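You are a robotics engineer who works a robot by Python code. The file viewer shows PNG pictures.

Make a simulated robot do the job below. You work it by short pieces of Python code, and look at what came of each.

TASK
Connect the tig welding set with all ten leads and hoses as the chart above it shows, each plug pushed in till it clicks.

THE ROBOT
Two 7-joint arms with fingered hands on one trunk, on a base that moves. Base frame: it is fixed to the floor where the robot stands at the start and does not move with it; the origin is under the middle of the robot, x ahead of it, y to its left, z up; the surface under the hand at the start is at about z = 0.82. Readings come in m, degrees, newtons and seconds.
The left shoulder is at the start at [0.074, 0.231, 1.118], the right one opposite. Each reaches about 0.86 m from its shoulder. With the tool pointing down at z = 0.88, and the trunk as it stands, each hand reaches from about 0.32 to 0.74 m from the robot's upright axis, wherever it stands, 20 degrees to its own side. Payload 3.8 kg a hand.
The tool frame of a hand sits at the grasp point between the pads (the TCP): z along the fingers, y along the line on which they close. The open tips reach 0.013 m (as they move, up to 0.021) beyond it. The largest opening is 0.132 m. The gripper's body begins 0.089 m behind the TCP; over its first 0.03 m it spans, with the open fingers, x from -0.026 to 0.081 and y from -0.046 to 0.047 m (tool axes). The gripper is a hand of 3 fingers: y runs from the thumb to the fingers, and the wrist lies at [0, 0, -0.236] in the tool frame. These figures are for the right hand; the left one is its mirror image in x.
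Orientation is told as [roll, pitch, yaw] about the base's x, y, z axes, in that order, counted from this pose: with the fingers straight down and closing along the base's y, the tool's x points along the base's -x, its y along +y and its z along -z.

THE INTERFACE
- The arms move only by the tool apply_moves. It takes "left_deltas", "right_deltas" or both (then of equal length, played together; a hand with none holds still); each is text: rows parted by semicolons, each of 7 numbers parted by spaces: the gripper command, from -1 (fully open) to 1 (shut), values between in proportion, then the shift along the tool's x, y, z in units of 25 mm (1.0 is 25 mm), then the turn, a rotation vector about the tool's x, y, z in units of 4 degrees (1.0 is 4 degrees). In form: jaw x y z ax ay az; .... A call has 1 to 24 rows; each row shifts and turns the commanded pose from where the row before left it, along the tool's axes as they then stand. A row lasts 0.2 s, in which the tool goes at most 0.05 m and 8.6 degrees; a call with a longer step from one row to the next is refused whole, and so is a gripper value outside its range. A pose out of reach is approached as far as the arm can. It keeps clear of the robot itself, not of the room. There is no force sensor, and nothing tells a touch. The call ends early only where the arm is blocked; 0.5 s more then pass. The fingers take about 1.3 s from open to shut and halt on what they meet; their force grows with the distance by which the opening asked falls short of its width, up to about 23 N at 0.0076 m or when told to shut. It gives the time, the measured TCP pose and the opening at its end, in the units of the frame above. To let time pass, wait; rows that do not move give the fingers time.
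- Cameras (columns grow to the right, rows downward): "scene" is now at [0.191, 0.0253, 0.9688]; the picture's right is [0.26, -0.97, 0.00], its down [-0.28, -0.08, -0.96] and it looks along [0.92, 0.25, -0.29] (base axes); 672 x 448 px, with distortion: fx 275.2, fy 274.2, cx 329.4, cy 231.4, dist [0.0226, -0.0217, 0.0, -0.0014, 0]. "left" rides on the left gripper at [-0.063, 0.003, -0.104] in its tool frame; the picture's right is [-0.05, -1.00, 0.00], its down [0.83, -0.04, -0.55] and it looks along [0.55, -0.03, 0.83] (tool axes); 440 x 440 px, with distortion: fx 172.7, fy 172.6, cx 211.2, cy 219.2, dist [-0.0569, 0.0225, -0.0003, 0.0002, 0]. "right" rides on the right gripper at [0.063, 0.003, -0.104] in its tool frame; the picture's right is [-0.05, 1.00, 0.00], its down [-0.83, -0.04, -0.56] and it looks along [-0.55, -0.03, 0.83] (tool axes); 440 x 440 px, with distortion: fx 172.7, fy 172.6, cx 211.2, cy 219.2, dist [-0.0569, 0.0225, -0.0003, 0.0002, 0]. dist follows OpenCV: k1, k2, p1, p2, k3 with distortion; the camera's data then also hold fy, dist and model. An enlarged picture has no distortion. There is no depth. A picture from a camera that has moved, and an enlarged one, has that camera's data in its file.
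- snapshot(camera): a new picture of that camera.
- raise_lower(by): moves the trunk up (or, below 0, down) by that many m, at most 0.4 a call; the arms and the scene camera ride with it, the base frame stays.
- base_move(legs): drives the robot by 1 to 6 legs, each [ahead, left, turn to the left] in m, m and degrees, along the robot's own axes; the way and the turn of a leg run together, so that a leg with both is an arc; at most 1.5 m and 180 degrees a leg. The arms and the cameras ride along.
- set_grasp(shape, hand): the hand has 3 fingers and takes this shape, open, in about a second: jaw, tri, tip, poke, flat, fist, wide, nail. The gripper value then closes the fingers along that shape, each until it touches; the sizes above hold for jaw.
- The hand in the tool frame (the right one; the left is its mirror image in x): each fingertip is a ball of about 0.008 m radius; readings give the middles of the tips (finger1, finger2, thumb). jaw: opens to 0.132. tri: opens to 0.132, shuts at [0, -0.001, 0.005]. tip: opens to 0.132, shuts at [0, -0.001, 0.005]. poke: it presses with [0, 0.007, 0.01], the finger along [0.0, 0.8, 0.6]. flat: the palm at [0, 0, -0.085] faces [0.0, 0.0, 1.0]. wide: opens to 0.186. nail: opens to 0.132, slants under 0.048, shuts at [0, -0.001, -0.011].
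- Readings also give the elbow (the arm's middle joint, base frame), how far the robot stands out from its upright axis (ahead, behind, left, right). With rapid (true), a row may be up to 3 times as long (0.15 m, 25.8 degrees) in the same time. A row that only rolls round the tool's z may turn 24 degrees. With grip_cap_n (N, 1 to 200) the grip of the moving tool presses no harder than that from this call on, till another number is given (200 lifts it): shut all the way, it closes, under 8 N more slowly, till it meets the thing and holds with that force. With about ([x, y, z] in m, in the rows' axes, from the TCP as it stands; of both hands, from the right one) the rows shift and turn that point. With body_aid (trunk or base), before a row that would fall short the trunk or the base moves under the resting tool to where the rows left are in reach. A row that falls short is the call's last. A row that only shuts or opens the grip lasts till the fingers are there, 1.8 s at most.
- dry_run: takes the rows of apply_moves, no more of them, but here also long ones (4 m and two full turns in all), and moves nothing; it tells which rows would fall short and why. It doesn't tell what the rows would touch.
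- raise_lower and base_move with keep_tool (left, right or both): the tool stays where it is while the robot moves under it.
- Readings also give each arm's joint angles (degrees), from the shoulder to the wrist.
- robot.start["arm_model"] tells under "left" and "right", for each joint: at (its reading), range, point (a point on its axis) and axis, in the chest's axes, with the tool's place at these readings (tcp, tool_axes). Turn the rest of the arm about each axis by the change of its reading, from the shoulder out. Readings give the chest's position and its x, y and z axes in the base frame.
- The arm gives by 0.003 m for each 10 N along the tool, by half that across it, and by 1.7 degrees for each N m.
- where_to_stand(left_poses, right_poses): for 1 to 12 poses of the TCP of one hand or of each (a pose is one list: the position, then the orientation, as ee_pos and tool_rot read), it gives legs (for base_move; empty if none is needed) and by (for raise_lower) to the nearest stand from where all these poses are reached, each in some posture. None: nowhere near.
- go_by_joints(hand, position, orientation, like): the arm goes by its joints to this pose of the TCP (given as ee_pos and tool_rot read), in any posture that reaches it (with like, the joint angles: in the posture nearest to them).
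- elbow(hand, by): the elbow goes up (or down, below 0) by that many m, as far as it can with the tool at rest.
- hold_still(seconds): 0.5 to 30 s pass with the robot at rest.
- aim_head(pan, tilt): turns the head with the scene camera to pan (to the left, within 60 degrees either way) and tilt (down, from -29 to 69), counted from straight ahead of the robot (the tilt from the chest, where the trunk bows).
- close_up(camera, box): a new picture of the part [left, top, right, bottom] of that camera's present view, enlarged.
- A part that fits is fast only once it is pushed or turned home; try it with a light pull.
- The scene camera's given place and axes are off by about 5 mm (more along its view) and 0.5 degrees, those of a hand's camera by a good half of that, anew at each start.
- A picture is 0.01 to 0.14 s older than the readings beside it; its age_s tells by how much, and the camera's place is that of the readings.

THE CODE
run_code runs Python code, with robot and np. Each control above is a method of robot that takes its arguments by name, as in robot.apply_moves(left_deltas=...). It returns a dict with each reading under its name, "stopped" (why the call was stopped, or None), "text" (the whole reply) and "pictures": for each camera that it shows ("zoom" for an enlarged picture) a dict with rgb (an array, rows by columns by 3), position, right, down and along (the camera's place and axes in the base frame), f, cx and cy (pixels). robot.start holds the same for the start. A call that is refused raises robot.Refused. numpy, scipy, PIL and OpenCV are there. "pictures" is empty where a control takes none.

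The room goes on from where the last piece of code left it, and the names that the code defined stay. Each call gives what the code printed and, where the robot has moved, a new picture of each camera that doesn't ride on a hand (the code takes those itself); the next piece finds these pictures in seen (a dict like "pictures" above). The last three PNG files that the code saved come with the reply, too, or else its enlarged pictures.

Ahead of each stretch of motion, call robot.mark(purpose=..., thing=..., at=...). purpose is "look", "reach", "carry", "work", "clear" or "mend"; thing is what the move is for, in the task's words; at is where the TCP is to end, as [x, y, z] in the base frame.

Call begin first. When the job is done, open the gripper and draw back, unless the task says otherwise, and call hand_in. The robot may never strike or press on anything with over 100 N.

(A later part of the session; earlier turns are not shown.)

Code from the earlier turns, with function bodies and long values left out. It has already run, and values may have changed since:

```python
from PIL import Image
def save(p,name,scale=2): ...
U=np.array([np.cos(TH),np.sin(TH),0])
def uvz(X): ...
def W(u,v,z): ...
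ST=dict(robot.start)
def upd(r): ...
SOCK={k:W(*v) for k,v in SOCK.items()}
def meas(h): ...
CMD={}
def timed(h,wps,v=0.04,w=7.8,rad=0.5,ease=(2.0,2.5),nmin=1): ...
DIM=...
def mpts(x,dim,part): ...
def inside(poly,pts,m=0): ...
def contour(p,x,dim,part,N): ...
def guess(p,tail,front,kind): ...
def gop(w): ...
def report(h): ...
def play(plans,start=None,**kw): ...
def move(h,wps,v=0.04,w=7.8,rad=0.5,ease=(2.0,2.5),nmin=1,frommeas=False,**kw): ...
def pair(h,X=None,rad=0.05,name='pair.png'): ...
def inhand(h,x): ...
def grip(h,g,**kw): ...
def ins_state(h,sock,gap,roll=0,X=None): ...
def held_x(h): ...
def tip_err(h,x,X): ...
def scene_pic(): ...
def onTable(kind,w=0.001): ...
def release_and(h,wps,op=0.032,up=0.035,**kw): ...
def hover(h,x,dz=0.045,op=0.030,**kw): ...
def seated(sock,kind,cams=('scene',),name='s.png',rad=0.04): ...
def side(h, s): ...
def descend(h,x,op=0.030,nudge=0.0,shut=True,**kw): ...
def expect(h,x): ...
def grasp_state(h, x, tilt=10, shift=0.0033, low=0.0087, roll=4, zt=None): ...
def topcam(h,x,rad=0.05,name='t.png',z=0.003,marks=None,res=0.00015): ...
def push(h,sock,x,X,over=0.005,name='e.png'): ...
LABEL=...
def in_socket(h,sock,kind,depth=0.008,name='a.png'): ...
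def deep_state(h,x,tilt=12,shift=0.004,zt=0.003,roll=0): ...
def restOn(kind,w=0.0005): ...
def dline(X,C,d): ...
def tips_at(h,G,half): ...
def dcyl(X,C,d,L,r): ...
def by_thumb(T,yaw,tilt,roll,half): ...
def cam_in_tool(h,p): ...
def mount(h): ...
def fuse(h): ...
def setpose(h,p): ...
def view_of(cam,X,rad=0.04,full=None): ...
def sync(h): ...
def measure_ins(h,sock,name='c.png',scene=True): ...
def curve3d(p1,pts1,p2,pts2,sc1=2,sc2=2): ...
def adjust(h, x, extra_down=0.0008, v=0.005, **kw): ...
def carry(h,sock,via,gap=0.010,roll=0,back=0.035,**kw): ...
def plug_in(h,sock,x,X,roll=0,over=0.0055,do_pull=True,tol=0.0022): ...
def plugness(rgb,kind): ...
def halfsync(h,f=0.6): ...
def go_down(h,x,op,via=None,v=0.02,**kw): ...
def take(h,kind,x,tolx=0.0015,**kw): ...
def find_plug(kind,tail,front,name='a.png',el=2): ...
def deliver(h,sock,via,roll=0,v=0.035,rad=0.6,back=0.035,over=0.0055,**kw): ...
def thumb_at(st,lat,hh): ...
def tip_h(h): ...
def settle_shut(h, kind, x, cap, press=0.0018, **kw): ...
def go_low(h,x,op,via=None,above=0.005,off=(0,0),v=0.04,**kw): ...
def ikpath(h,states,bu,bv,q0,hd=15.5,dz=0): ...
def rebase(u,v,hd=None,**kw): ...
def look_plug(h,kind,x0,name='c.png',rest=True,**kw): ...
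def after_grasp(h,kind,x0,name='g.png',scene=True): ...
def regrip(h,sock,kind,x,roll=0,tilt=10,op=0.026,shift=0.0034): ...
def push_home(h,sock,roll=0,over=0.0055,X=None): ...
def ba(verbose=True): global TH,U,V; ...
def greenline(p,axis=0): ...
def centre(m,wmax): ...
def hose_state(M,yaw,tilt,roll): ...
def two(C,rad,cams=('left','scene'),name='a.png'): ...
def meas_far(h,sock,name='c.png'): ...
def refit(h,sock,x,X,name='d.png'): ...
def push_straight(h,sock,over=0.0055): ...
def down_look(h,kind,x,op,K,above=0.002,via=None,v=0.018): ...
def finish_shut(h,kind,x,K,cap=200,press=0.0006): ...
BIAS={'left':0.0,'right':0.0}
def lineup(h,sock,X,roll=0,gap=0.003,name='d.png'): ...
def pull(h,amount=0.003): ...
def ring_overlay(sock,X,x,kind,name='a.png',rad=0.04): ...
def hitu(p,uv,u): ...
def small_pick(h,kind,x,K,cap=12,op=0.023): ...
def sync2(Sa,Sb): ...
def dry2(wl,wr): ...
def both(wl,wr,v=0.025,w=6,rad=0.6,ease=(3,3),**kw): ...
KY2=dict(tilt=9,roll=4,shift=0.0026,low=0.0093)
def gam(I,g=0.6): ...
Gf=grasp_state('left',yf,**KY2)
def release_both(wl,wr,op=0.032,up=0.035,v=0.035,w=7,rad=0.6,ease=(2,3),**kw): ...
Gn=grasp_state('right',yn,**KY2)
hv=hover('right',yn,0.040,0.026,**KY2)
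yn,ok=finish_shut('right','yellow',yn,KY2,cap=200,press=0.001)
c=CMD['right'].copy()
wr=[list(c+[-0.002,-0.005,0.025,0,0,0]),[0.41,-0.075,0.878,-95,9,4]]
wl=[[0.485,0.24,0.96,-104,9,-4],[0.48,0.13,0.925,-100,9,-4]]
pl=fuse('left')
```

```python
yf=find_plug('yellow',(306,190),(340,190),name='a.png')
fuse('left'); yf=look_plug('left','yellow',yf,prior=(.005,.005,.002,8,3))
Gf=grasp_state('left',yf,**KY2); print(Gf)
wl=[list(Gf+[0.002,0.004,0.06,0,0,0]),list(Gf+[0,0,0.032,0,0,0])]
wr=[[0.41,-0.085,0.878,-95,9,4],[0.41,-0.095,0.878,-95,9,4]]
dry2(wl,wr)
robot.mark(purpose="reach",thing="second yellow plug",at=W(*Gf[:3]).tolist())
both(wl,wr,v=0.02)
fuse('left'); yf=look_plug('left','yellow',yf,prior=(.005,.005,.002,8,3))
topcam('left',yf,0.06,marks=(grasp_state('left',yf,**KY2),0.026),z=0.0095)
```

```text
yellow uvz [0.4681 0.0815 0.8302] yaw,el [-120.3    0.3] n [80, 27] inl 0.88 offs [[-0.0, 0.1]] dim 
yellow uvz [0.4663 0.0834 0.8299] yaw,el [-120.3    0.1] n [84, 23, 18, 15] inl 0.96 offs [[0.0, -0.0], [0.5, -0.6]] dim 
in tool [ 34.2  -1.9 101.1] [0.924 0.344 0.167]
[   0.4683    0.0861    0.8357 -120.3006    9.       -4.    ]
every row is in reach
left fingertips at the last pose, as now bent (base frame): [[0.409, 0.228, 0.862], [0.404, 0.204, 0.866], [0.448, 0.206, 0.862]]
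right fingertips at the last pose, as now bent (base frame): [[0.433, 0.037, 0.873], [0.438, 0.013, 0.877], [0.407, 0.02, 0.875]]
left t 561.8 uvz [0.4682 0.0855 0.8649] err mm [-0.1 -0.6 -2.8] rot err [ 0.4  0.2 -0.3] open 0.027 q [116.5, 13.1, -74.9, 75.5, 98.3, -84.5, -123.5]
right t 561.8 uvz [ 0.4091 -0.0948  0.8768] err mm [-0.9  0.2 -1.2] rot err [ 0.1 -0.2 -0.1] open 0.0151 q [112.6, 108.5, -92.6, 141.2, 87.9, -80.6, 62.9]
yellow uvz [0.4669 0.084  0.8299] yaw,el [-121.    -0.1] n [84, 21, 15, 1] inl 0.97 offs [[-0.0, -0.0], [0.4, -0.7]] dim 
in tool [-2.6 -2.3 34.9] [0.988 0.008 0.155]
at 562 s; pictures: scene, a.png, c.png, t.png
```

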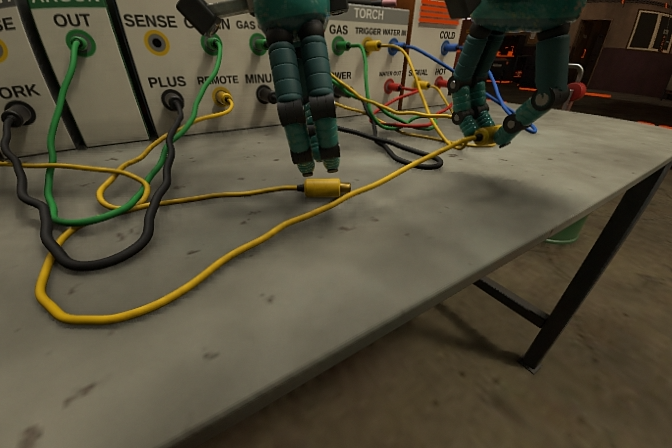

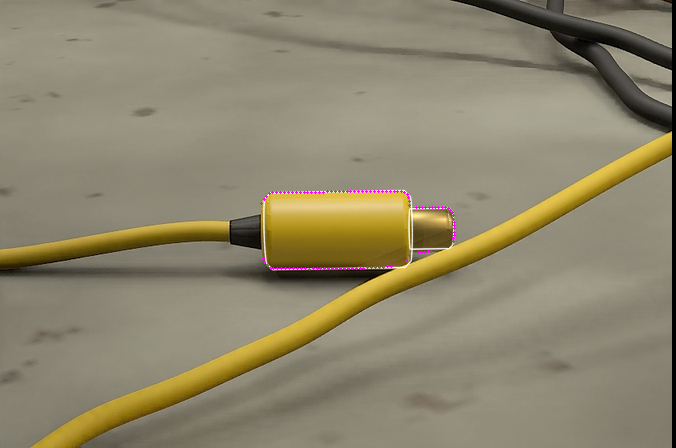

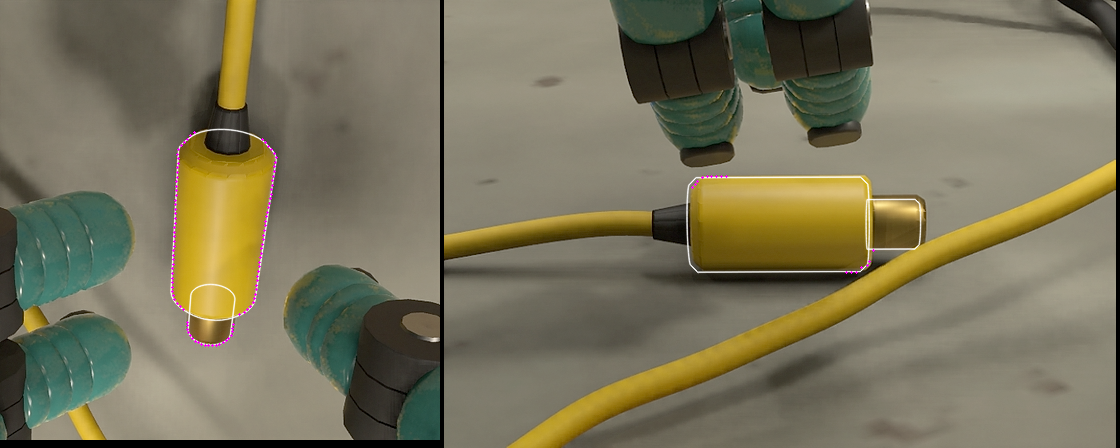

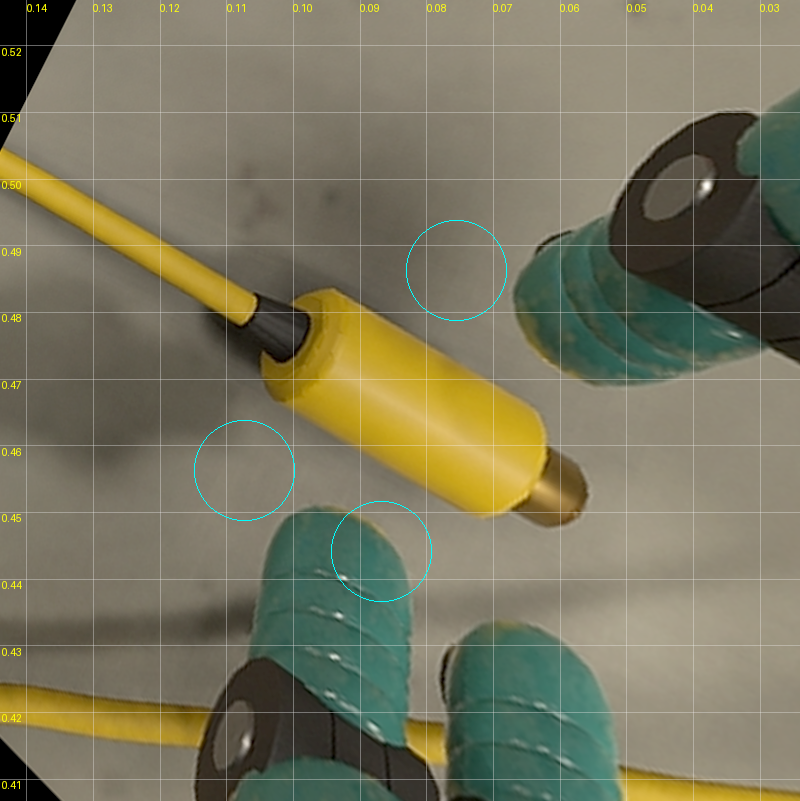

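```python
Gf=grasp_state('left',yf,**KY2)
halfsync('left')
move('left',[list(Gf+[0,0,0.014,0,0,0]),list(Gf+[0,0,0.002,0,0,0])],v=0.014,rad=0.6,ease=(1.5,3))
yf=look_plug('left','yellow',yf); print(tip_h('left'))
yf,ok=finish_shut('left','yellow',yf,KY2,cap=200,press=0.001)
print(yf,ok,ST['left_opening'])
```

```text
left t 563.1 uvz [0.469  0.0857 0.8369] err mm [ 0.1 -1.  -0.8] rot err [-0.5 -0.1  0.1] open 0.027 q [113.6, 12.6, -76.2, 76.0, 95.7, -82.0, -124.1]
yellow uvz [0.4673 0.0842 0.83  ] yaw,el [-120.7    0.3] n [84, 18, 3, 10] inl 0.99 offs [[-0.0, -0.0], [-0.0, -0.2]] dim 
in tool [ 0.8 -0.4  7.1] [ 0.988 -0.004  0.157]
[0.0106 0.0151 0.0112]
to go [ 0.9  1.1 -1.3] [ 0.3 -0.4 -0.3]
left t 564.9 uvz [0.4681 0.0863 0.8365] err mm [-1.7 -1.5  1.1] rot err [-0.2 -0.1  0.1] open 0.0162 q [113.7, 12.3, -76.5, 75.6, 95.6, -82.4, -123.8]
[[-0.0116, 0.0158, 0.0052], [0.0119, 0.0156, 0.005], [0.0006, -0.015, 0.0022]]
yellow uvz [0.4652 0.084  0.8291] yaw,el [-121.3    1.6] n [63, 18, 4, 9] inl 0.95 offs [[0.0, -0.0], [0.4, -0.1]] dim 
in hand [2.8 0.4 7.4] [0.992 0.014 0.125]
tips [0.0096 0.0134 0.0123]
[   0.4652    0.084     0.8291 -121.3486    1.5612] True 0.0162
at 565 s; pictures: scene, c.png, g.png
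```

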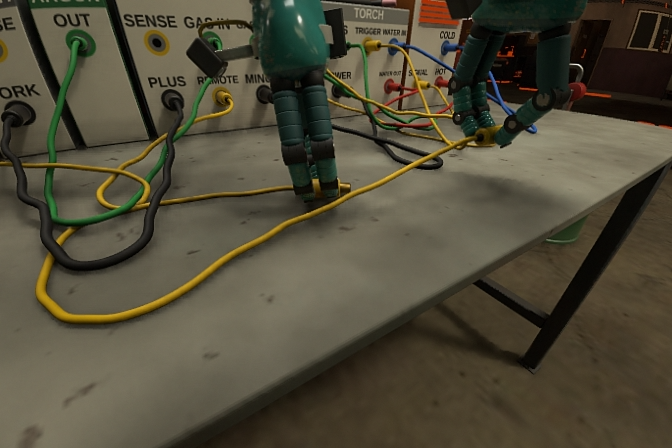

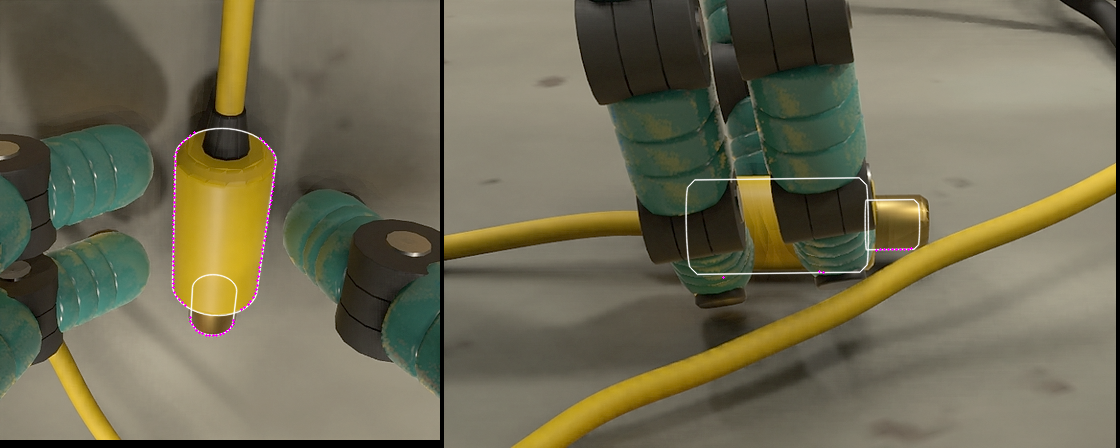

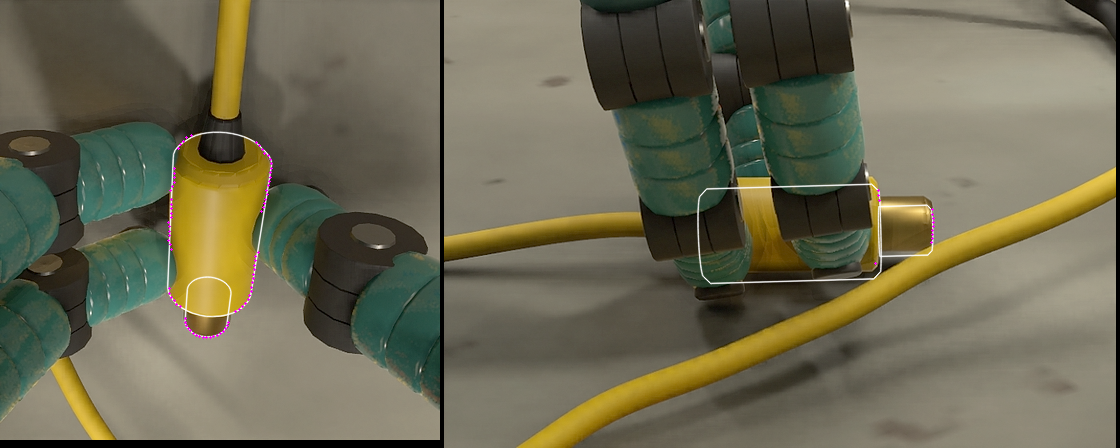

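```python
cl=CMD['left'].copy(); cr=CMD['right'].copy()
wl=[list(cl+[-0.002,-0.004,0.028,0,0,0]),[0.43,-0.025,0.895,-105,9,-3],[0.45,0.0,1.02,-75,12,0],[0.50,0.20,1.15,-25,22,0]]
wr=[list(cr+[0,-0.02,0.008,0,0,0]),[0.41,-0.225,0.905,-95,9,3],[0.44,-0.205,1.02,-70,12,0],[0.50,-0.01,1.15,-25,22,0]]
dry2(wl,wr)
n=max(len(timed('left',wl,0.025,6,0.6,(3,3))),len(timed('right',wr,0.025,6,0.6,(3,3))))
SL=timed('left',wl,0.025,6,0.6,(3,3),nmin=n); SR=timed('right',wr,0.025,6,0.6,(3,3),nmin=n)
dm=np.linalg.norm(SL[:,:2]-SR[:,:2],axis=1); print(n,dm.round(3))
if dm.min()>0.18:
    robot.mark(purpose="carry",thing="yellow lead to the two SENSE sockets",at=W(0.50,0.20,1.15).tolist())
    both(wl,wr,v=0.025,w=6)
    print(ST['left_fingertips'],ST['right_fingertips'])
    pl=fuse('left'); pr=fuse('right')
    Image.fromarray(np.hstack([pl['rgb'],pr['rgb']])).resize((1320,660)).save('a.png')
```

```text
every row is in reach
left fingertips at the last pose, as now bent (base frame): [[0.416, 0.318, 1.141], [0.438, 0.316, 1.15], [0.431, 0.347, 1.147]]
right fingertips at the last pose, as now bent (base frame): [[0.475, 0.147, 1.142], [0.497, 0.144, 1.151], [0.481, 0.116, 1.148]]
23 [0.195 0.203 0.209 0.208 0.207 0.206 0.205 0.202 0.201 0.201 0.201 0.2   0.2   0.201 0.202 0.203 0.204 0.206 0.207 0.208 0.209 0.21  0.21 ]
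left t 569.9 uvz [0.4999 0.1997 1.1497] err mm [-0.1 -0.3 -0.3] rot err [-0.1  0.2  0.3] open 0.0162 q [141.6, 41.1, -64.9, 96.9, 102.5, -95.3, -23.3]
right t 569.9 uvz [ 0.4993 -0.0093  1.1497] err mm [-0.7  0.7 -0.3] rot err [0.1 0.1 0. ] open 0.0148 q [137.8, 87.4, -67.9, 117.0, 105.8, -109.6, -4.1]
[[-0.0116, 0.0145, 0.0046], [0.0115, 0.0145, 0.004], [-0.0003, -0.0147, 0.0027]] [[0.012, 0.0152, 0.0044], [-0.0117, 0.0137, 0.0049], [0.0002, -0.0142, 0.0028]]
at 570 s; pictures: scene, a.png
```

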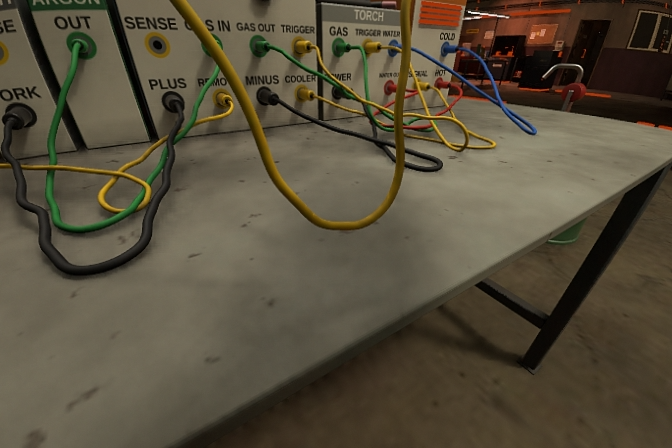

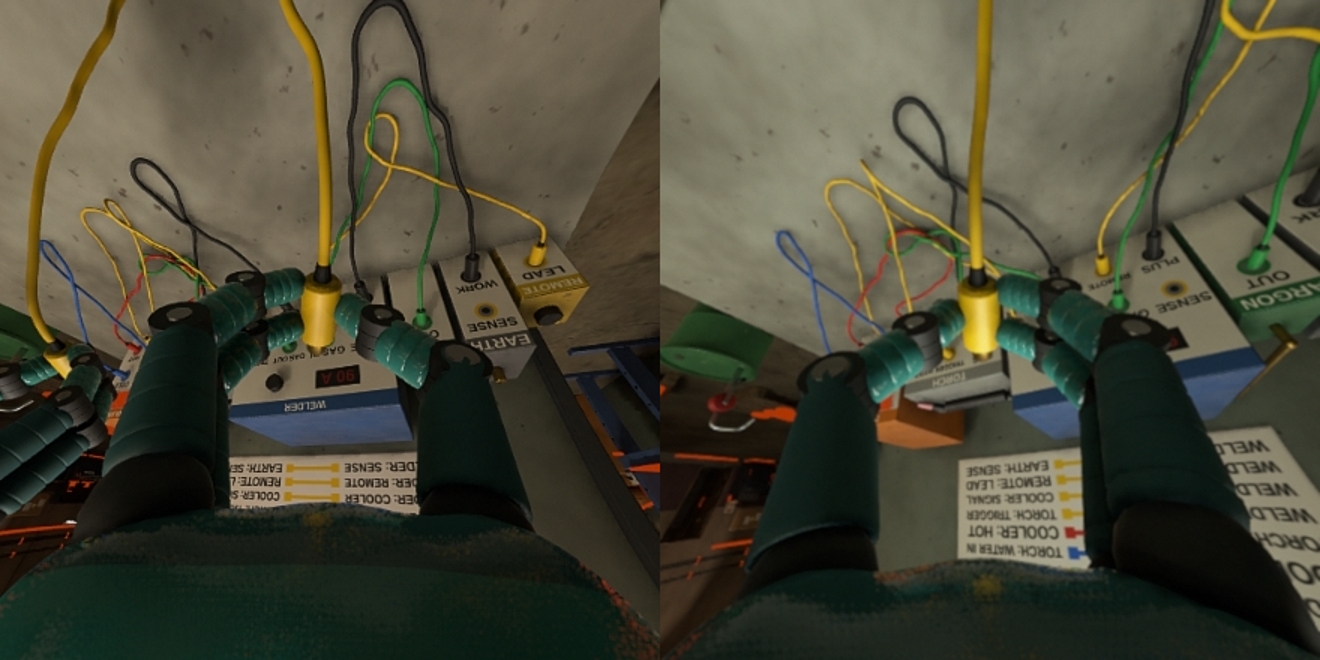

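```python
IL=ins_state('left','ESENSE',0.010,0); IR=ins_state('right','WSENSE',0.010,0); print(IL,IR)
robot.mark(purpose="carry",thing="yellow plugs to %s and %s"%(LABEL['ESENSE'],LABEL['WSENSE']),at=W(*IL[:3]).tolist())
rebase(0.145,0.266)
upd(robot.aim_head(pan=0,tilt=12))
wl=[[0.62,0.36,1.14,-3,16,0],list(IL+[-0.03,0,0.02,0,0,0]),list(IL)]
wr=[[0.62,0.16,1.14,-3,16,0],list(IR+[-0.03,0,0.02,0,0,0]),list(IR)]
dry2(wl,wr)
both(wl,wr,v=0.028,w=5,ease=(3,4))
print(ST['left_fingertips'],ST['right_fingertips'])
xl,XL=measure_ins('left','ESENSE',name='a.png'); xr,XR=measure_ins('right','WSENSE',name='b.png')
```

```text
[0.766  0.3653 0.9678 0.8171 7.1928 0.    ] [0.7665 0.1693 0.9668 1.1014 8.4452 0.    ]
base [0.1485 0.2616 0.    ] 16.2
every row is in reach
left fingertips at the last pose, as now bent (base frame): [[0.626, 0.547, 0.962], [0.649, 0.555, 0.964], [0.629, 0.579, 0.964]]
right fingertips at the last pose, as now bent (base frame): [[0.674, 0.387, 0.96], [0.697, 0.393, 0.964], [0.694, 0.363, 0.964]]
left t 578.2 uvz [0.7638 0.3654 0.9691] err mm [-2.2  0.   1.3] rot err [-0.   0.1  0.1] open 0.0153 q [119.7, 47.4, -77.0, 73.0, 94.8, -90.5, -36.8]
right t 578.2 uvz [0.767  0.1694 0.9666] err mm [ 0.5  0.1 -0.2] rot err [-0.1 -0.1 -0.2] open 0.0152 q [119.7, 46.4, -77.0, 73.6, 93.7, -89.3, -37.3]
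[[-0.0125, 0.0158, 0.004], [0.0116, 0.0151, 0.0051], [0.0, -0.0146, 0.0035]] [[0.0113, 0.0155, 0.0042], [-0.0117, 0.0137, 0.0049], [0.0002, -0.0157, 0.003]]
yellow uvz [0.7689 0.3652 0.9626] yaw,el [ 0.2 -0.5] n [50, 16, 29, 0] inl 0.84 offs [[-0.0, -0.0], [-0.2, -0.8]] dim 
ring (np.float64(16.88), 50) vs model [-0.8 -1.3  0.2] | tip-socket mm [-10.1   1.7   1.4] in hand [3.  0.1 7. ] [0.991 0.012 0.133]
yellow uvz [0.7703 0.1699 0.9614] yaw,el [1.1 0.4] n [43, 17, 43, 0] inl 0.84 offs [[0.0, 0.0], [0.8, 0.1]] dim 
ring (np.float64(16.64), 52) vs model [ 0.3 -0.2  0.2] | tip-socket mm [-9.7  0.8  0.6] in hand [-2.7  0.2  6.1] [-0.99   0.004  0.143]
at 578 s; pictures: scene, a.png, b.png
```

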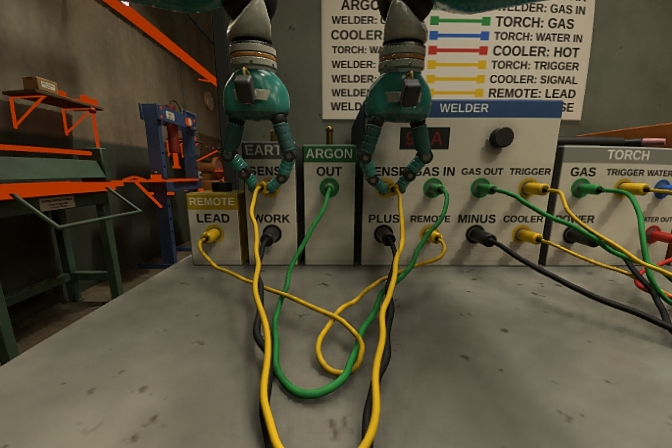

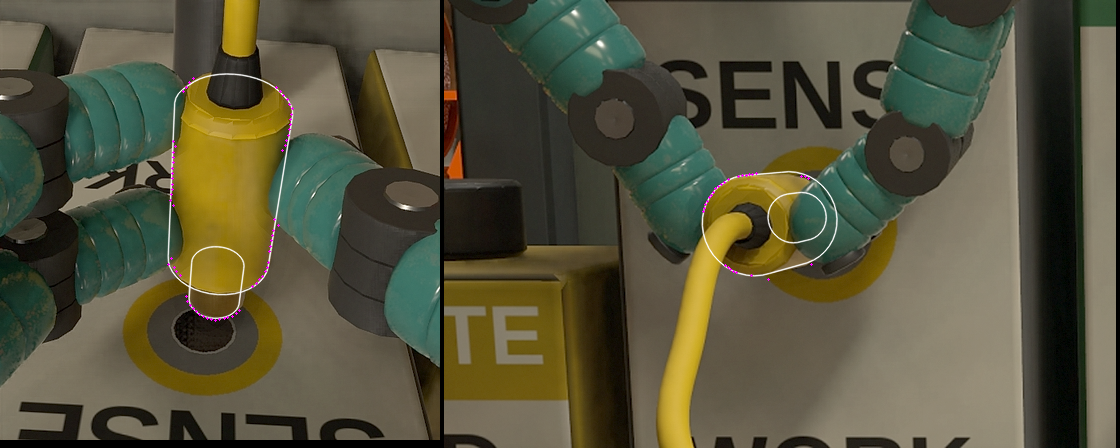

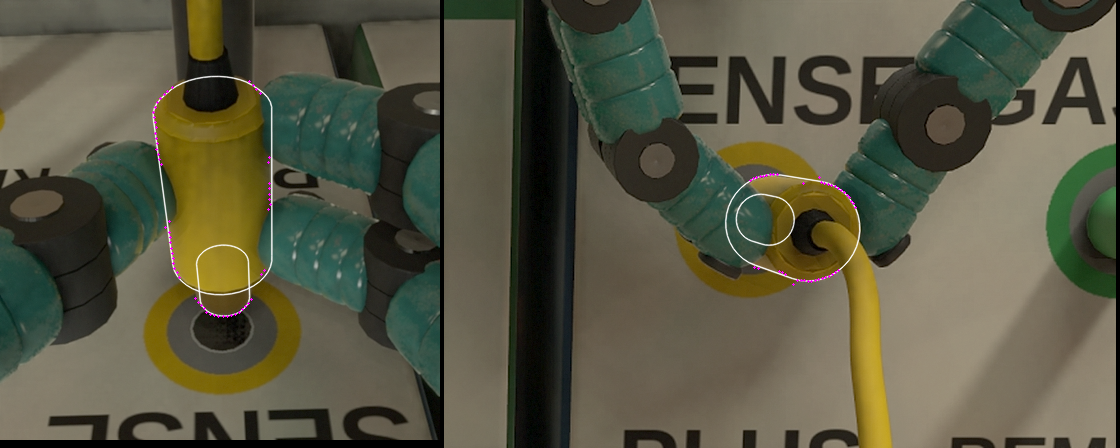

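```python
xl,XL,ok=plug_in('left','ESENSE',xl,XL,roll=0); print(ok)
```

```text
left t 579.3 uvz [0.7746 0.3651 0.967 ] err mm [1.6 1.3 0.9] rot err [ 0.1 -0.  -0.1] open 0.0153 q [119.5, 46.3, -77.1, 71.0, 94.1, -89.9, -38.3]
yellow uvz [0.7785 0.3647 0.9605] yaw,el [ 0.6 -0.1] n [42, 18, 47, 0] inl 0.81 offs [[0.0, 0.0], [0.8, -0.1]] dim 
ring (np.float64(16.6), 45) vs model [0.4 0.2 0.9] | tip-socket mm [-1.6 -0.2 -1.2] in hand [3.  0.  6.8] [ 0.991 -0.002  0.136]
left t 581.0 uvz [0.7873 0.3639 0.9674] err mm [-3.2 -0.1  0.1] rot err [ 0.2  0.3 -0.3] open 0.0149 q [119.7, 43.7, -76.9, 64.6, 94.0, -90.6, -42.2]
[[-0.012, 0.0139, 0.0041], [0.0116, 0.0151, 0.0051], [0.0, -0.0146, 0.0035]]
yellow uvz [0.7903 0.3654 0.9606] yaw,el [ 0.7 -1.1] n [53, 0, 22, 0] inl 0.76 offs [[0.0, -0.0], [0.4, -0.1]] dim 
ring None vs model [0. 0. 0.] | tip-socket mm [10.6  0.8 -0.6] in hand [ 2.3 -0.2  7.5] [ 0.989 -0.005  0.146]
left t 581.9 uvz [0.7871 0.3647 0.9673] err mm [ 4.6  0.8 -0. ] rot err [ 0.1 -0.3 -0.1] open 0.0143 q [119.5, 44.8, -76.7, 67.1, 93.5, -90.1, -40.7]
hand came back mm 0.0
yellow uvz [0.7904 0.3648 0.9599] yaw,el [-0.  -0.7] n [49, 0, 17, 0] inl 0.85 offs [[-0.0, -0.0], [-0.3, -0.5]] dim 
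ring (np.float64(16.67), 28) vs model [ 0.  -0.4 -1.3] | tip-socket mm [10.6  0.2  0.2] in hand [3.1 0.1 7.5] [0.988 0.01  0.152]
True
at 582 s; pictures: scene, d.png, e.png, f.png
```

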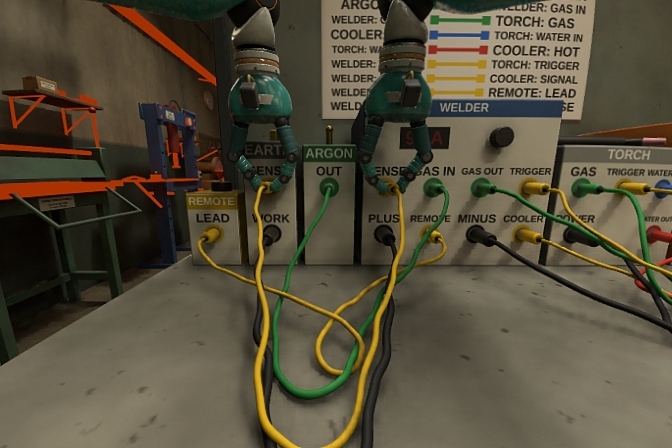

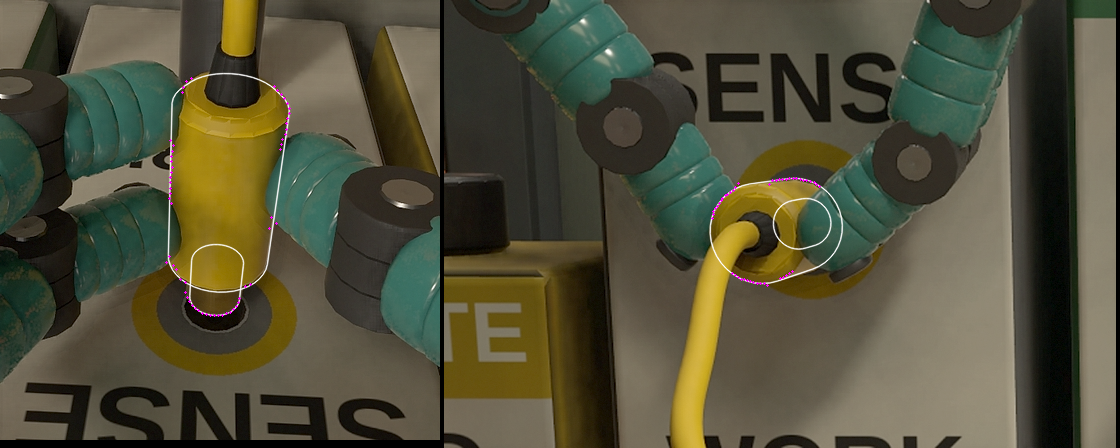

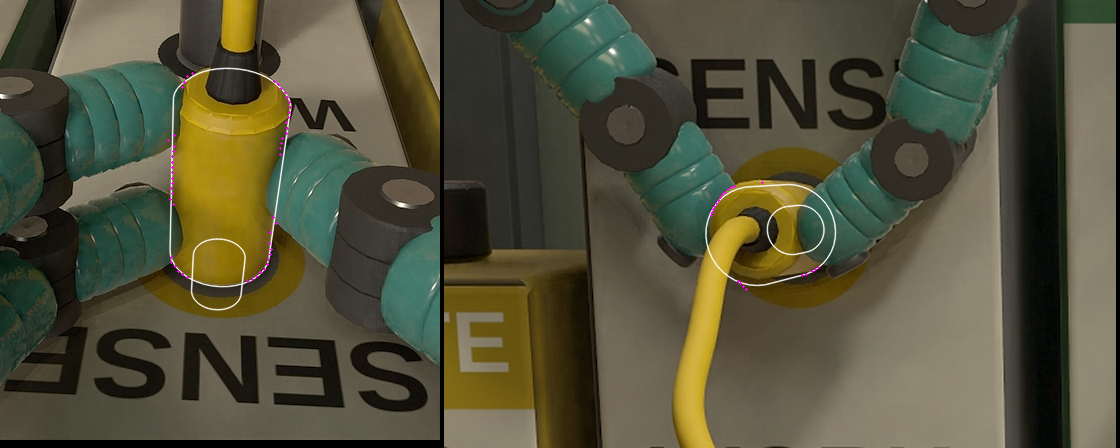

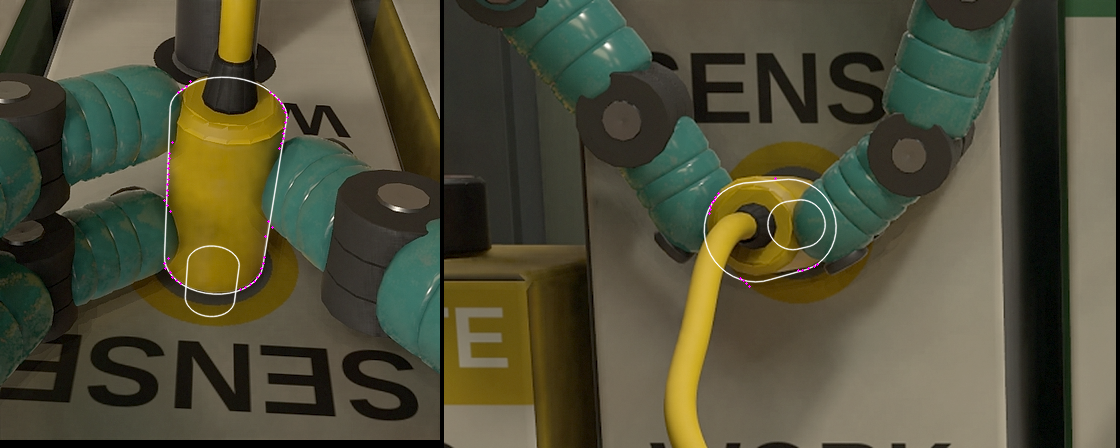

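```python
xr,XR=measure_ins('right','WSENSE',name='b.png')
xr,XR,ok=plug_in('right','WSENSE',xr,XR,roll=0); print(ok)
```

```text
yellow uvz [0.7697 0.1691 0.9609] yaw,el [1.1 0.4] n [44, 18, 46, 0] inl 0.82 offs [[0.0, 0.0], [0.1, 0.2]] dim 
ring (np.float64(16.88), 52) vs model [-0.8 -0.5 -0. ] | tip-socket mm [-9.3  0.3  0.4] in hand [-2.8  0.2  6.3] [-0.99   0.002  0.14 ]
right t 583.5 uvz [0.7741 0.169  0.9663] err mm [ 1.3 -0.6 -0.3] rot err [-0.  -0.1 -0.1] open 0.0152 q [119.8, 45.0, -77.0, 70.3, 93.8, -89.8, -38.2]
yellow uvz [0.7776 0.1691 0.9606] yaw,el [-0.2  0.1] n [39, 18, 44, 0] inl 0.86 offs [[-0.0, 0.0], [0.0, 0.3]] dim 
ring (np.float64(16.77), 45) vs model [-0.3 -0.9  0.9] | tip-socket mm [-1.8  0.1 -1. ] in hand [-2.9  0.1  6.5] [-0.991 -0.002  0.137]
right t 585.2 uvz [0.786  0.17   0.9665] err mm [-4.7  0.6 -1.1] rot err [-0.   0.5 -0.1] open 0.0152 q [120.0, 42.6, -76.9, 64.6, 93.7, -90.4, -41.7]
[[0.0113, 0.0155, 0.0042], [-0.0123, 0.0139, 0.0037], [-0.0002, -0.015, 0.0041]]
yellow uvz [0.7896 0.1694 0.9609] yaw,el [-0.9 -0.3] n [44, 0, 38, 0] inl 0.77 offs [[0.0, -0.0], [0.6, -0.2]] dim 
ring None vs model [0. 0. 0.] | tip-socket mm [ 9.8 -0.9  0. ] in hand [-2.3 -0.2  6.5] [-0.991 -0.015  0.136]
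right t 586.1 uvz [0.7856 0.1692 0.9681] err mm [ 3.1 -0.3  0.5] rot err [ 0.1 -0.1 -0.2] open 0.0151 q [119.9, 43.4, -76.7, 66.4, 93.3, -90.1, -40.4]
hand came back mm 0.8
yellow uvz [0.7894 0.1693 0.9616] yaw,el [-0.9 -0.7] n [44, 0, 35, 0] inl 0.87 offs [[0.0, 0.0], [0.3, 0.3]] dim 
ring None vs model [0. 0. 0.] | tip-socket mm [ 9.7 -1.   0.5] in hand [-3.1 -0.2  6.9] [-0.988 -0.014  0.152]
True
at 586 s; pictures: scene, d.png, e.png, f.png
```

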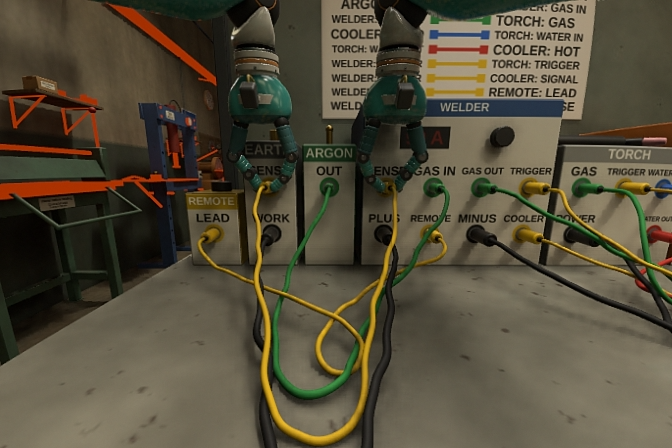

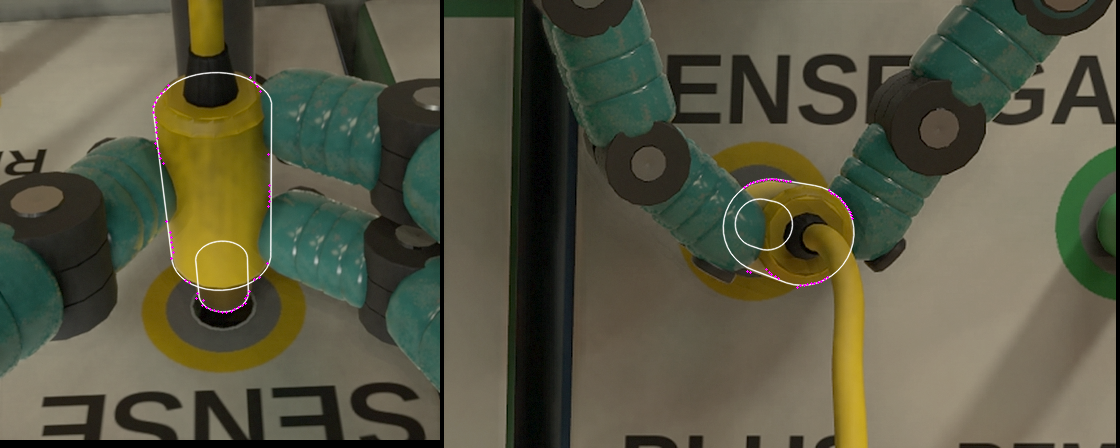

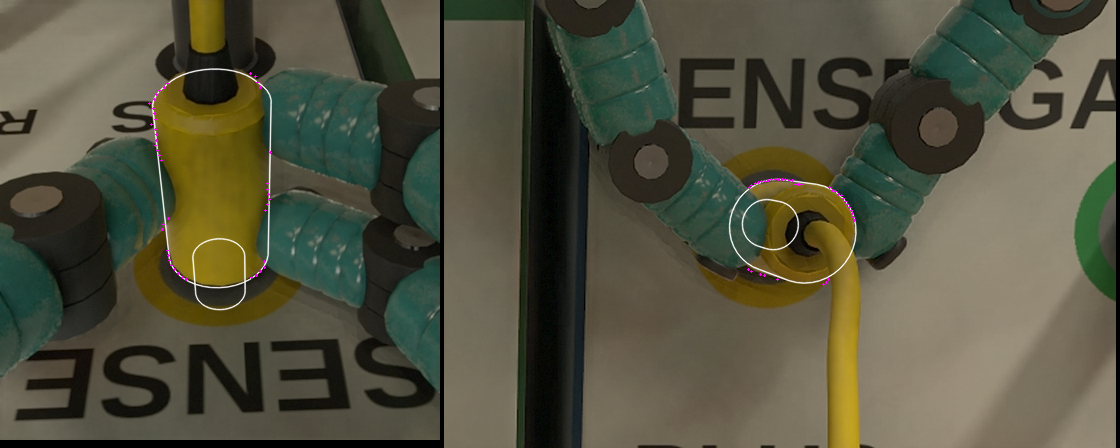

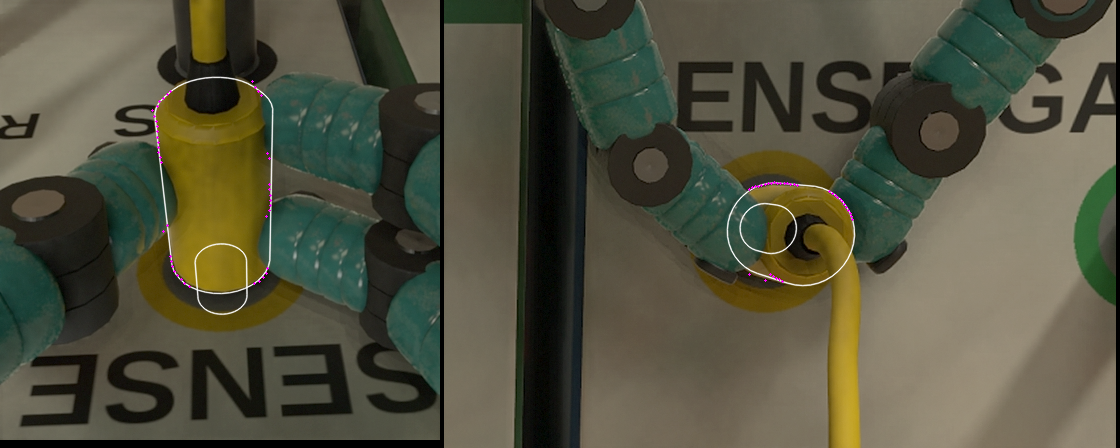

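```python
a=view_of('left',SOCK['ESENSE']-U*0.008,0.028); b=view_of('right',SOCK['WSENSE']-U*0.008,0.028)
Image.fromarray(gam(np.hstack([a['rgb'],b['rgb']]),0.7)).resize((1400,700)).save('a.png')
print(uvz(a['position']-SOCK['ESENSE']),uvz(b['position']-SOCK['WSENSE']))
seated('ESENSE','yellow',cams=('left',),name='b.png'); seated('WSENSE','yellow',cams=('right',),name='c.png')
```

```text
[-0.0993 -0.0059  0.1052] [-0.0979  0.0022  0.0985]
ESENSE gap mm -0.3 ring 28
WSENSE gap mm 0.6 ring 30
at 586 s; pictures: a.png, b.png, c.png
```

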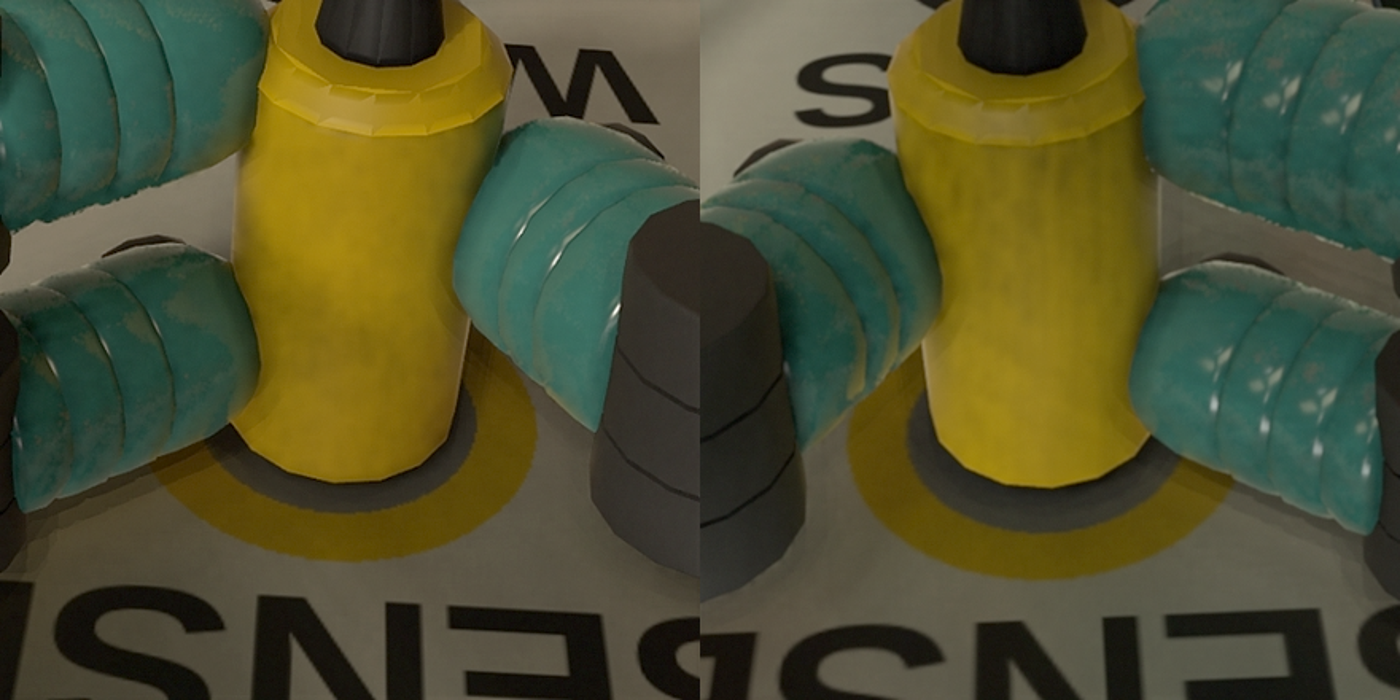

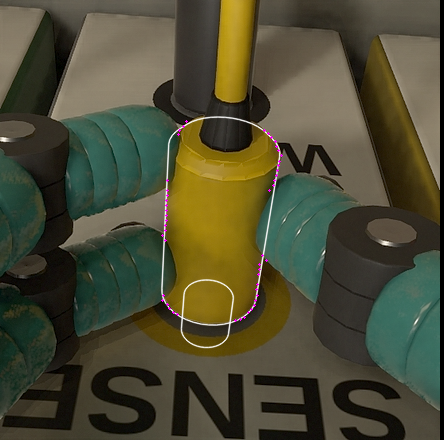

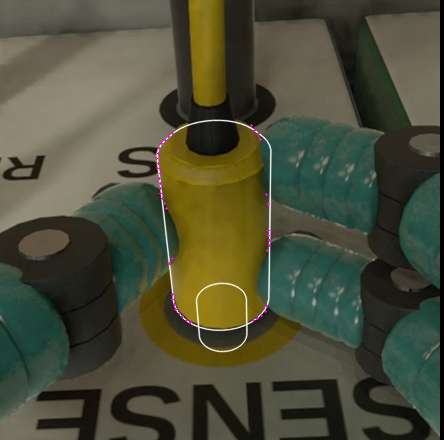

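```python
h='right'; u0=uvz(meas(h)[0])[0]; c=CMD[h].copy(); print(u0,c[0],BIAS[h])
B=c.copy(); B[0]=0.7860+0.0065
robot.mark(purpose="work",thing="yellow plug into %s"%LABEL['WSENSE'],at=W(*B[:3]).tolist())
move(h,[B],v=0.003,ease=(1,1)); print(ST['right_fingertips'])
b2=view_of('right',SOCK['WSENSE']-U*0.008,0.028)
Image.fromarray(gam(np.hstack([b['rgb'],b2['rgb']]),0.7)).resize((1400,700)).save('a.png')
seated('WSENSE','yellow',cams=('right',),name='c.png')
```

```text
0.7853216330020293 0.7824814659433248 0.0009494788857481451
right t 587.5 uvz [0.789  0.1705 0.9677] err mm [-3.5  1.   0.1] rot err [-0.1  0.6 -0. ] open 0.0151 q [119.9, 42.0, -76.6, 63.4, 93.4, -90.7, -42.3]
[[0.012, 0.0141, 0.0034], [-0.0123, 0.0139, 0.0037], [-0.0002, -0.015, 0.0041]]
WSENSE gap mm -1.6 ring None
at 588 s; pictures: scene, a.png, c.png
```

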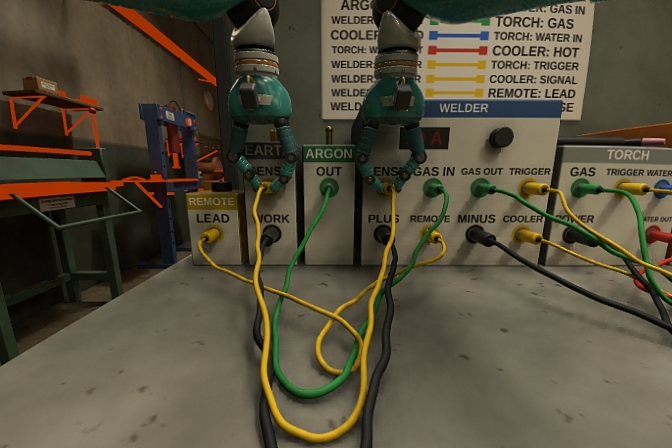

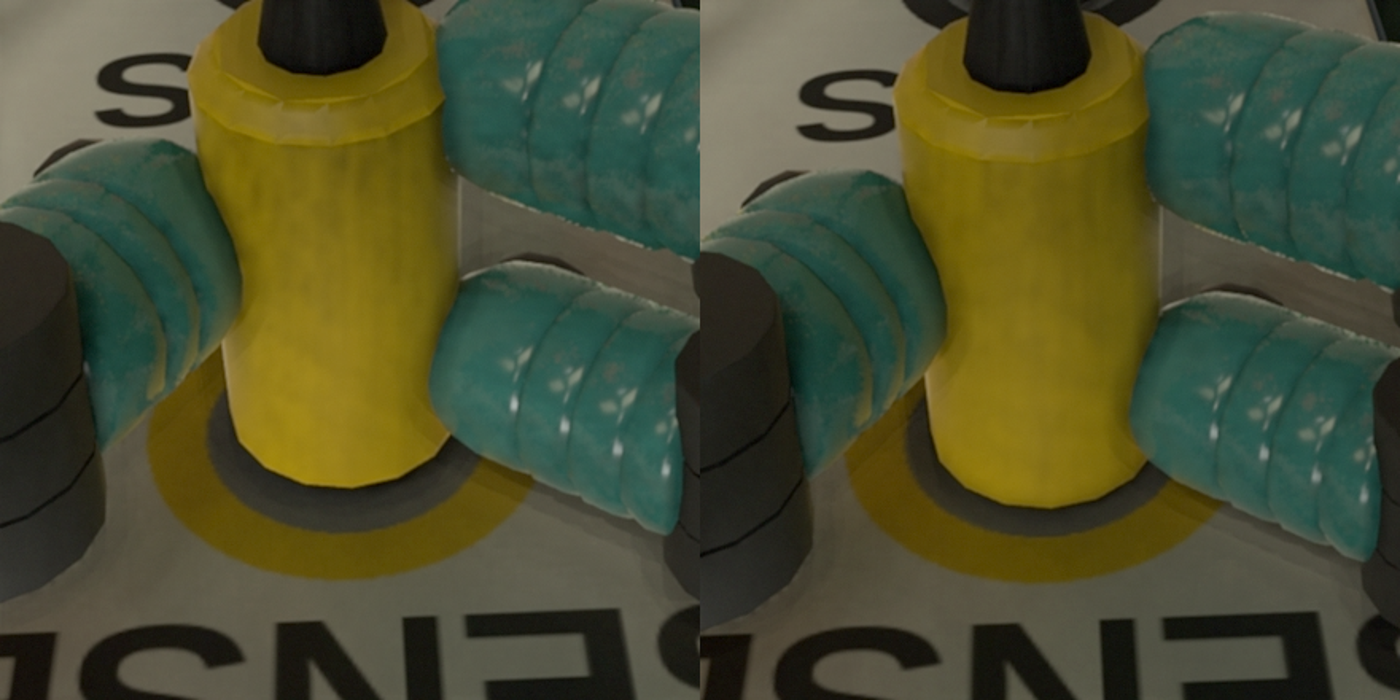

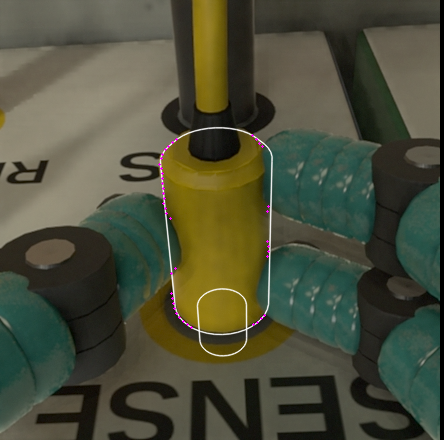

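```python
pull('right',0.003)
b3=view_of('right',SOCK['WSENSE']-U*0.008,0.028); a=view_of('left',SOCK['ESENSE']-U*0.008,0.028)
Image.fromarray(gam(np.hstack([a['rgb'],b3['rgb']]),0.7)).resize((1400,700)).save('a.png')
seated('WSENSE','yellow',cams=('right',),name='c.png'); seated('ESENSE','yellow',cams=('left',),name='c.png')
print(DIM); print({k:uvz(v).round(4).tolist() for k,v in SOCK.items()}); print(LABEL)
```

```text
right t 588.4 uvz [0.7876 0.1695 0.9675] err mm [ 2.6  0.1 -0.1] rot err [ 0.1 -0.1 -0.1] open 0.015 q [119.7, 43.1, -76.3, 65.7, 93.0, -90.2, -40.9]
hand came back mm 1.3
WSENSE gap mm -1.3 ring None
ESENSE gap mm -0.1 ring 29
{'red': [0.034, 0.0085, 0.015, 0.00375], 'blue': [0.034, 0.0085, 0.015, 0.00375], 'yellow': [0.036, 0.0095, 0.0105, 0.005], 'green': [0.0334, 0.0078, 0.0144, 0.0028], 'black': [0.046, 0.0105, 0.016, 0.00425]}
{'LEAD': [0.8082, 0.4652, 0.8806], 'ESENSE': [0.8082, 0.365, 0.9608], 'WORK': [0.8082, 0.3649, 0.8806], 'ARGON': [0.8082, 0.2649, 0.9608], 'WSENSE': [0.8082, 0.1698, 0.9608], 'PLUS': [0.8082, 0.1699, 0.8806], 'GASIN': [0.8082, 0.0896, 0.9608], 'REMOTE': [0.8082, 0.0897, 0.8806], 'GASOUT': [0.8082, 0.0095, 0.9608], 'MINUS': [0.8082, 0.0096, 0.8806], 'WTRIG': [0.8082, -0.0706, 0.9608], 'WCOOL': [0.8082, -0.0705, 0.8806], 'GAS': [0.8082, -0.1606, 0.9608], 'POWER': [0.8082, -0.1606, 0.8806], 'WIN': [0.8082, -0.3107, 0.9608], 'WOUT': [0.8082, -0.3107, 0.8806], 'SIGNAL': [0.8082, -0.4057, 0.8806], 'COLD': [0.8082, -0.4908, 0.9608], 'HOT': [0.8082, -0.4908, 0.8806], 'TTRIG': [0.8082, -0.2357, 0.9608]}
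{'LEAD': 'REMOTE: LEAD', 'ESENSE': 'EARTH: SENSE', 'WORK': 'EARTH: WORK', 'ARGON': 'ARGON: OUT', 'WSENSE': 'WELDER: SENSE', 'PLUS': 'WELDER: PLUS', 'GASIN': 'WELDER: GAS IN', 'REMOTE': 'WELDER: REMOTE', 'GASOUT': 'WELDER: GAS OUT', 'MINUS': 'WELDER: MINUS', 'WTRIG': 'WELDER: TRIGGER', 'WCOOL': 'WELDER: COOLER', 'GAS': 'TORCH: GAS', 'POWER': 'TORCH: POWER', 'TTRIG': 'TORCH: TRIGGER', 'WIN': 'TORCH: WATER IN', 'WOUT': 'TORCH: WATER OUT', 'SIGNAL': 'COOLER: SIGNAL', 'COLD': 'COOLER: COLD', 'HOT': 'COOLER: HOT'}
at 588 s; pictures: scene, a.png, c.png
```

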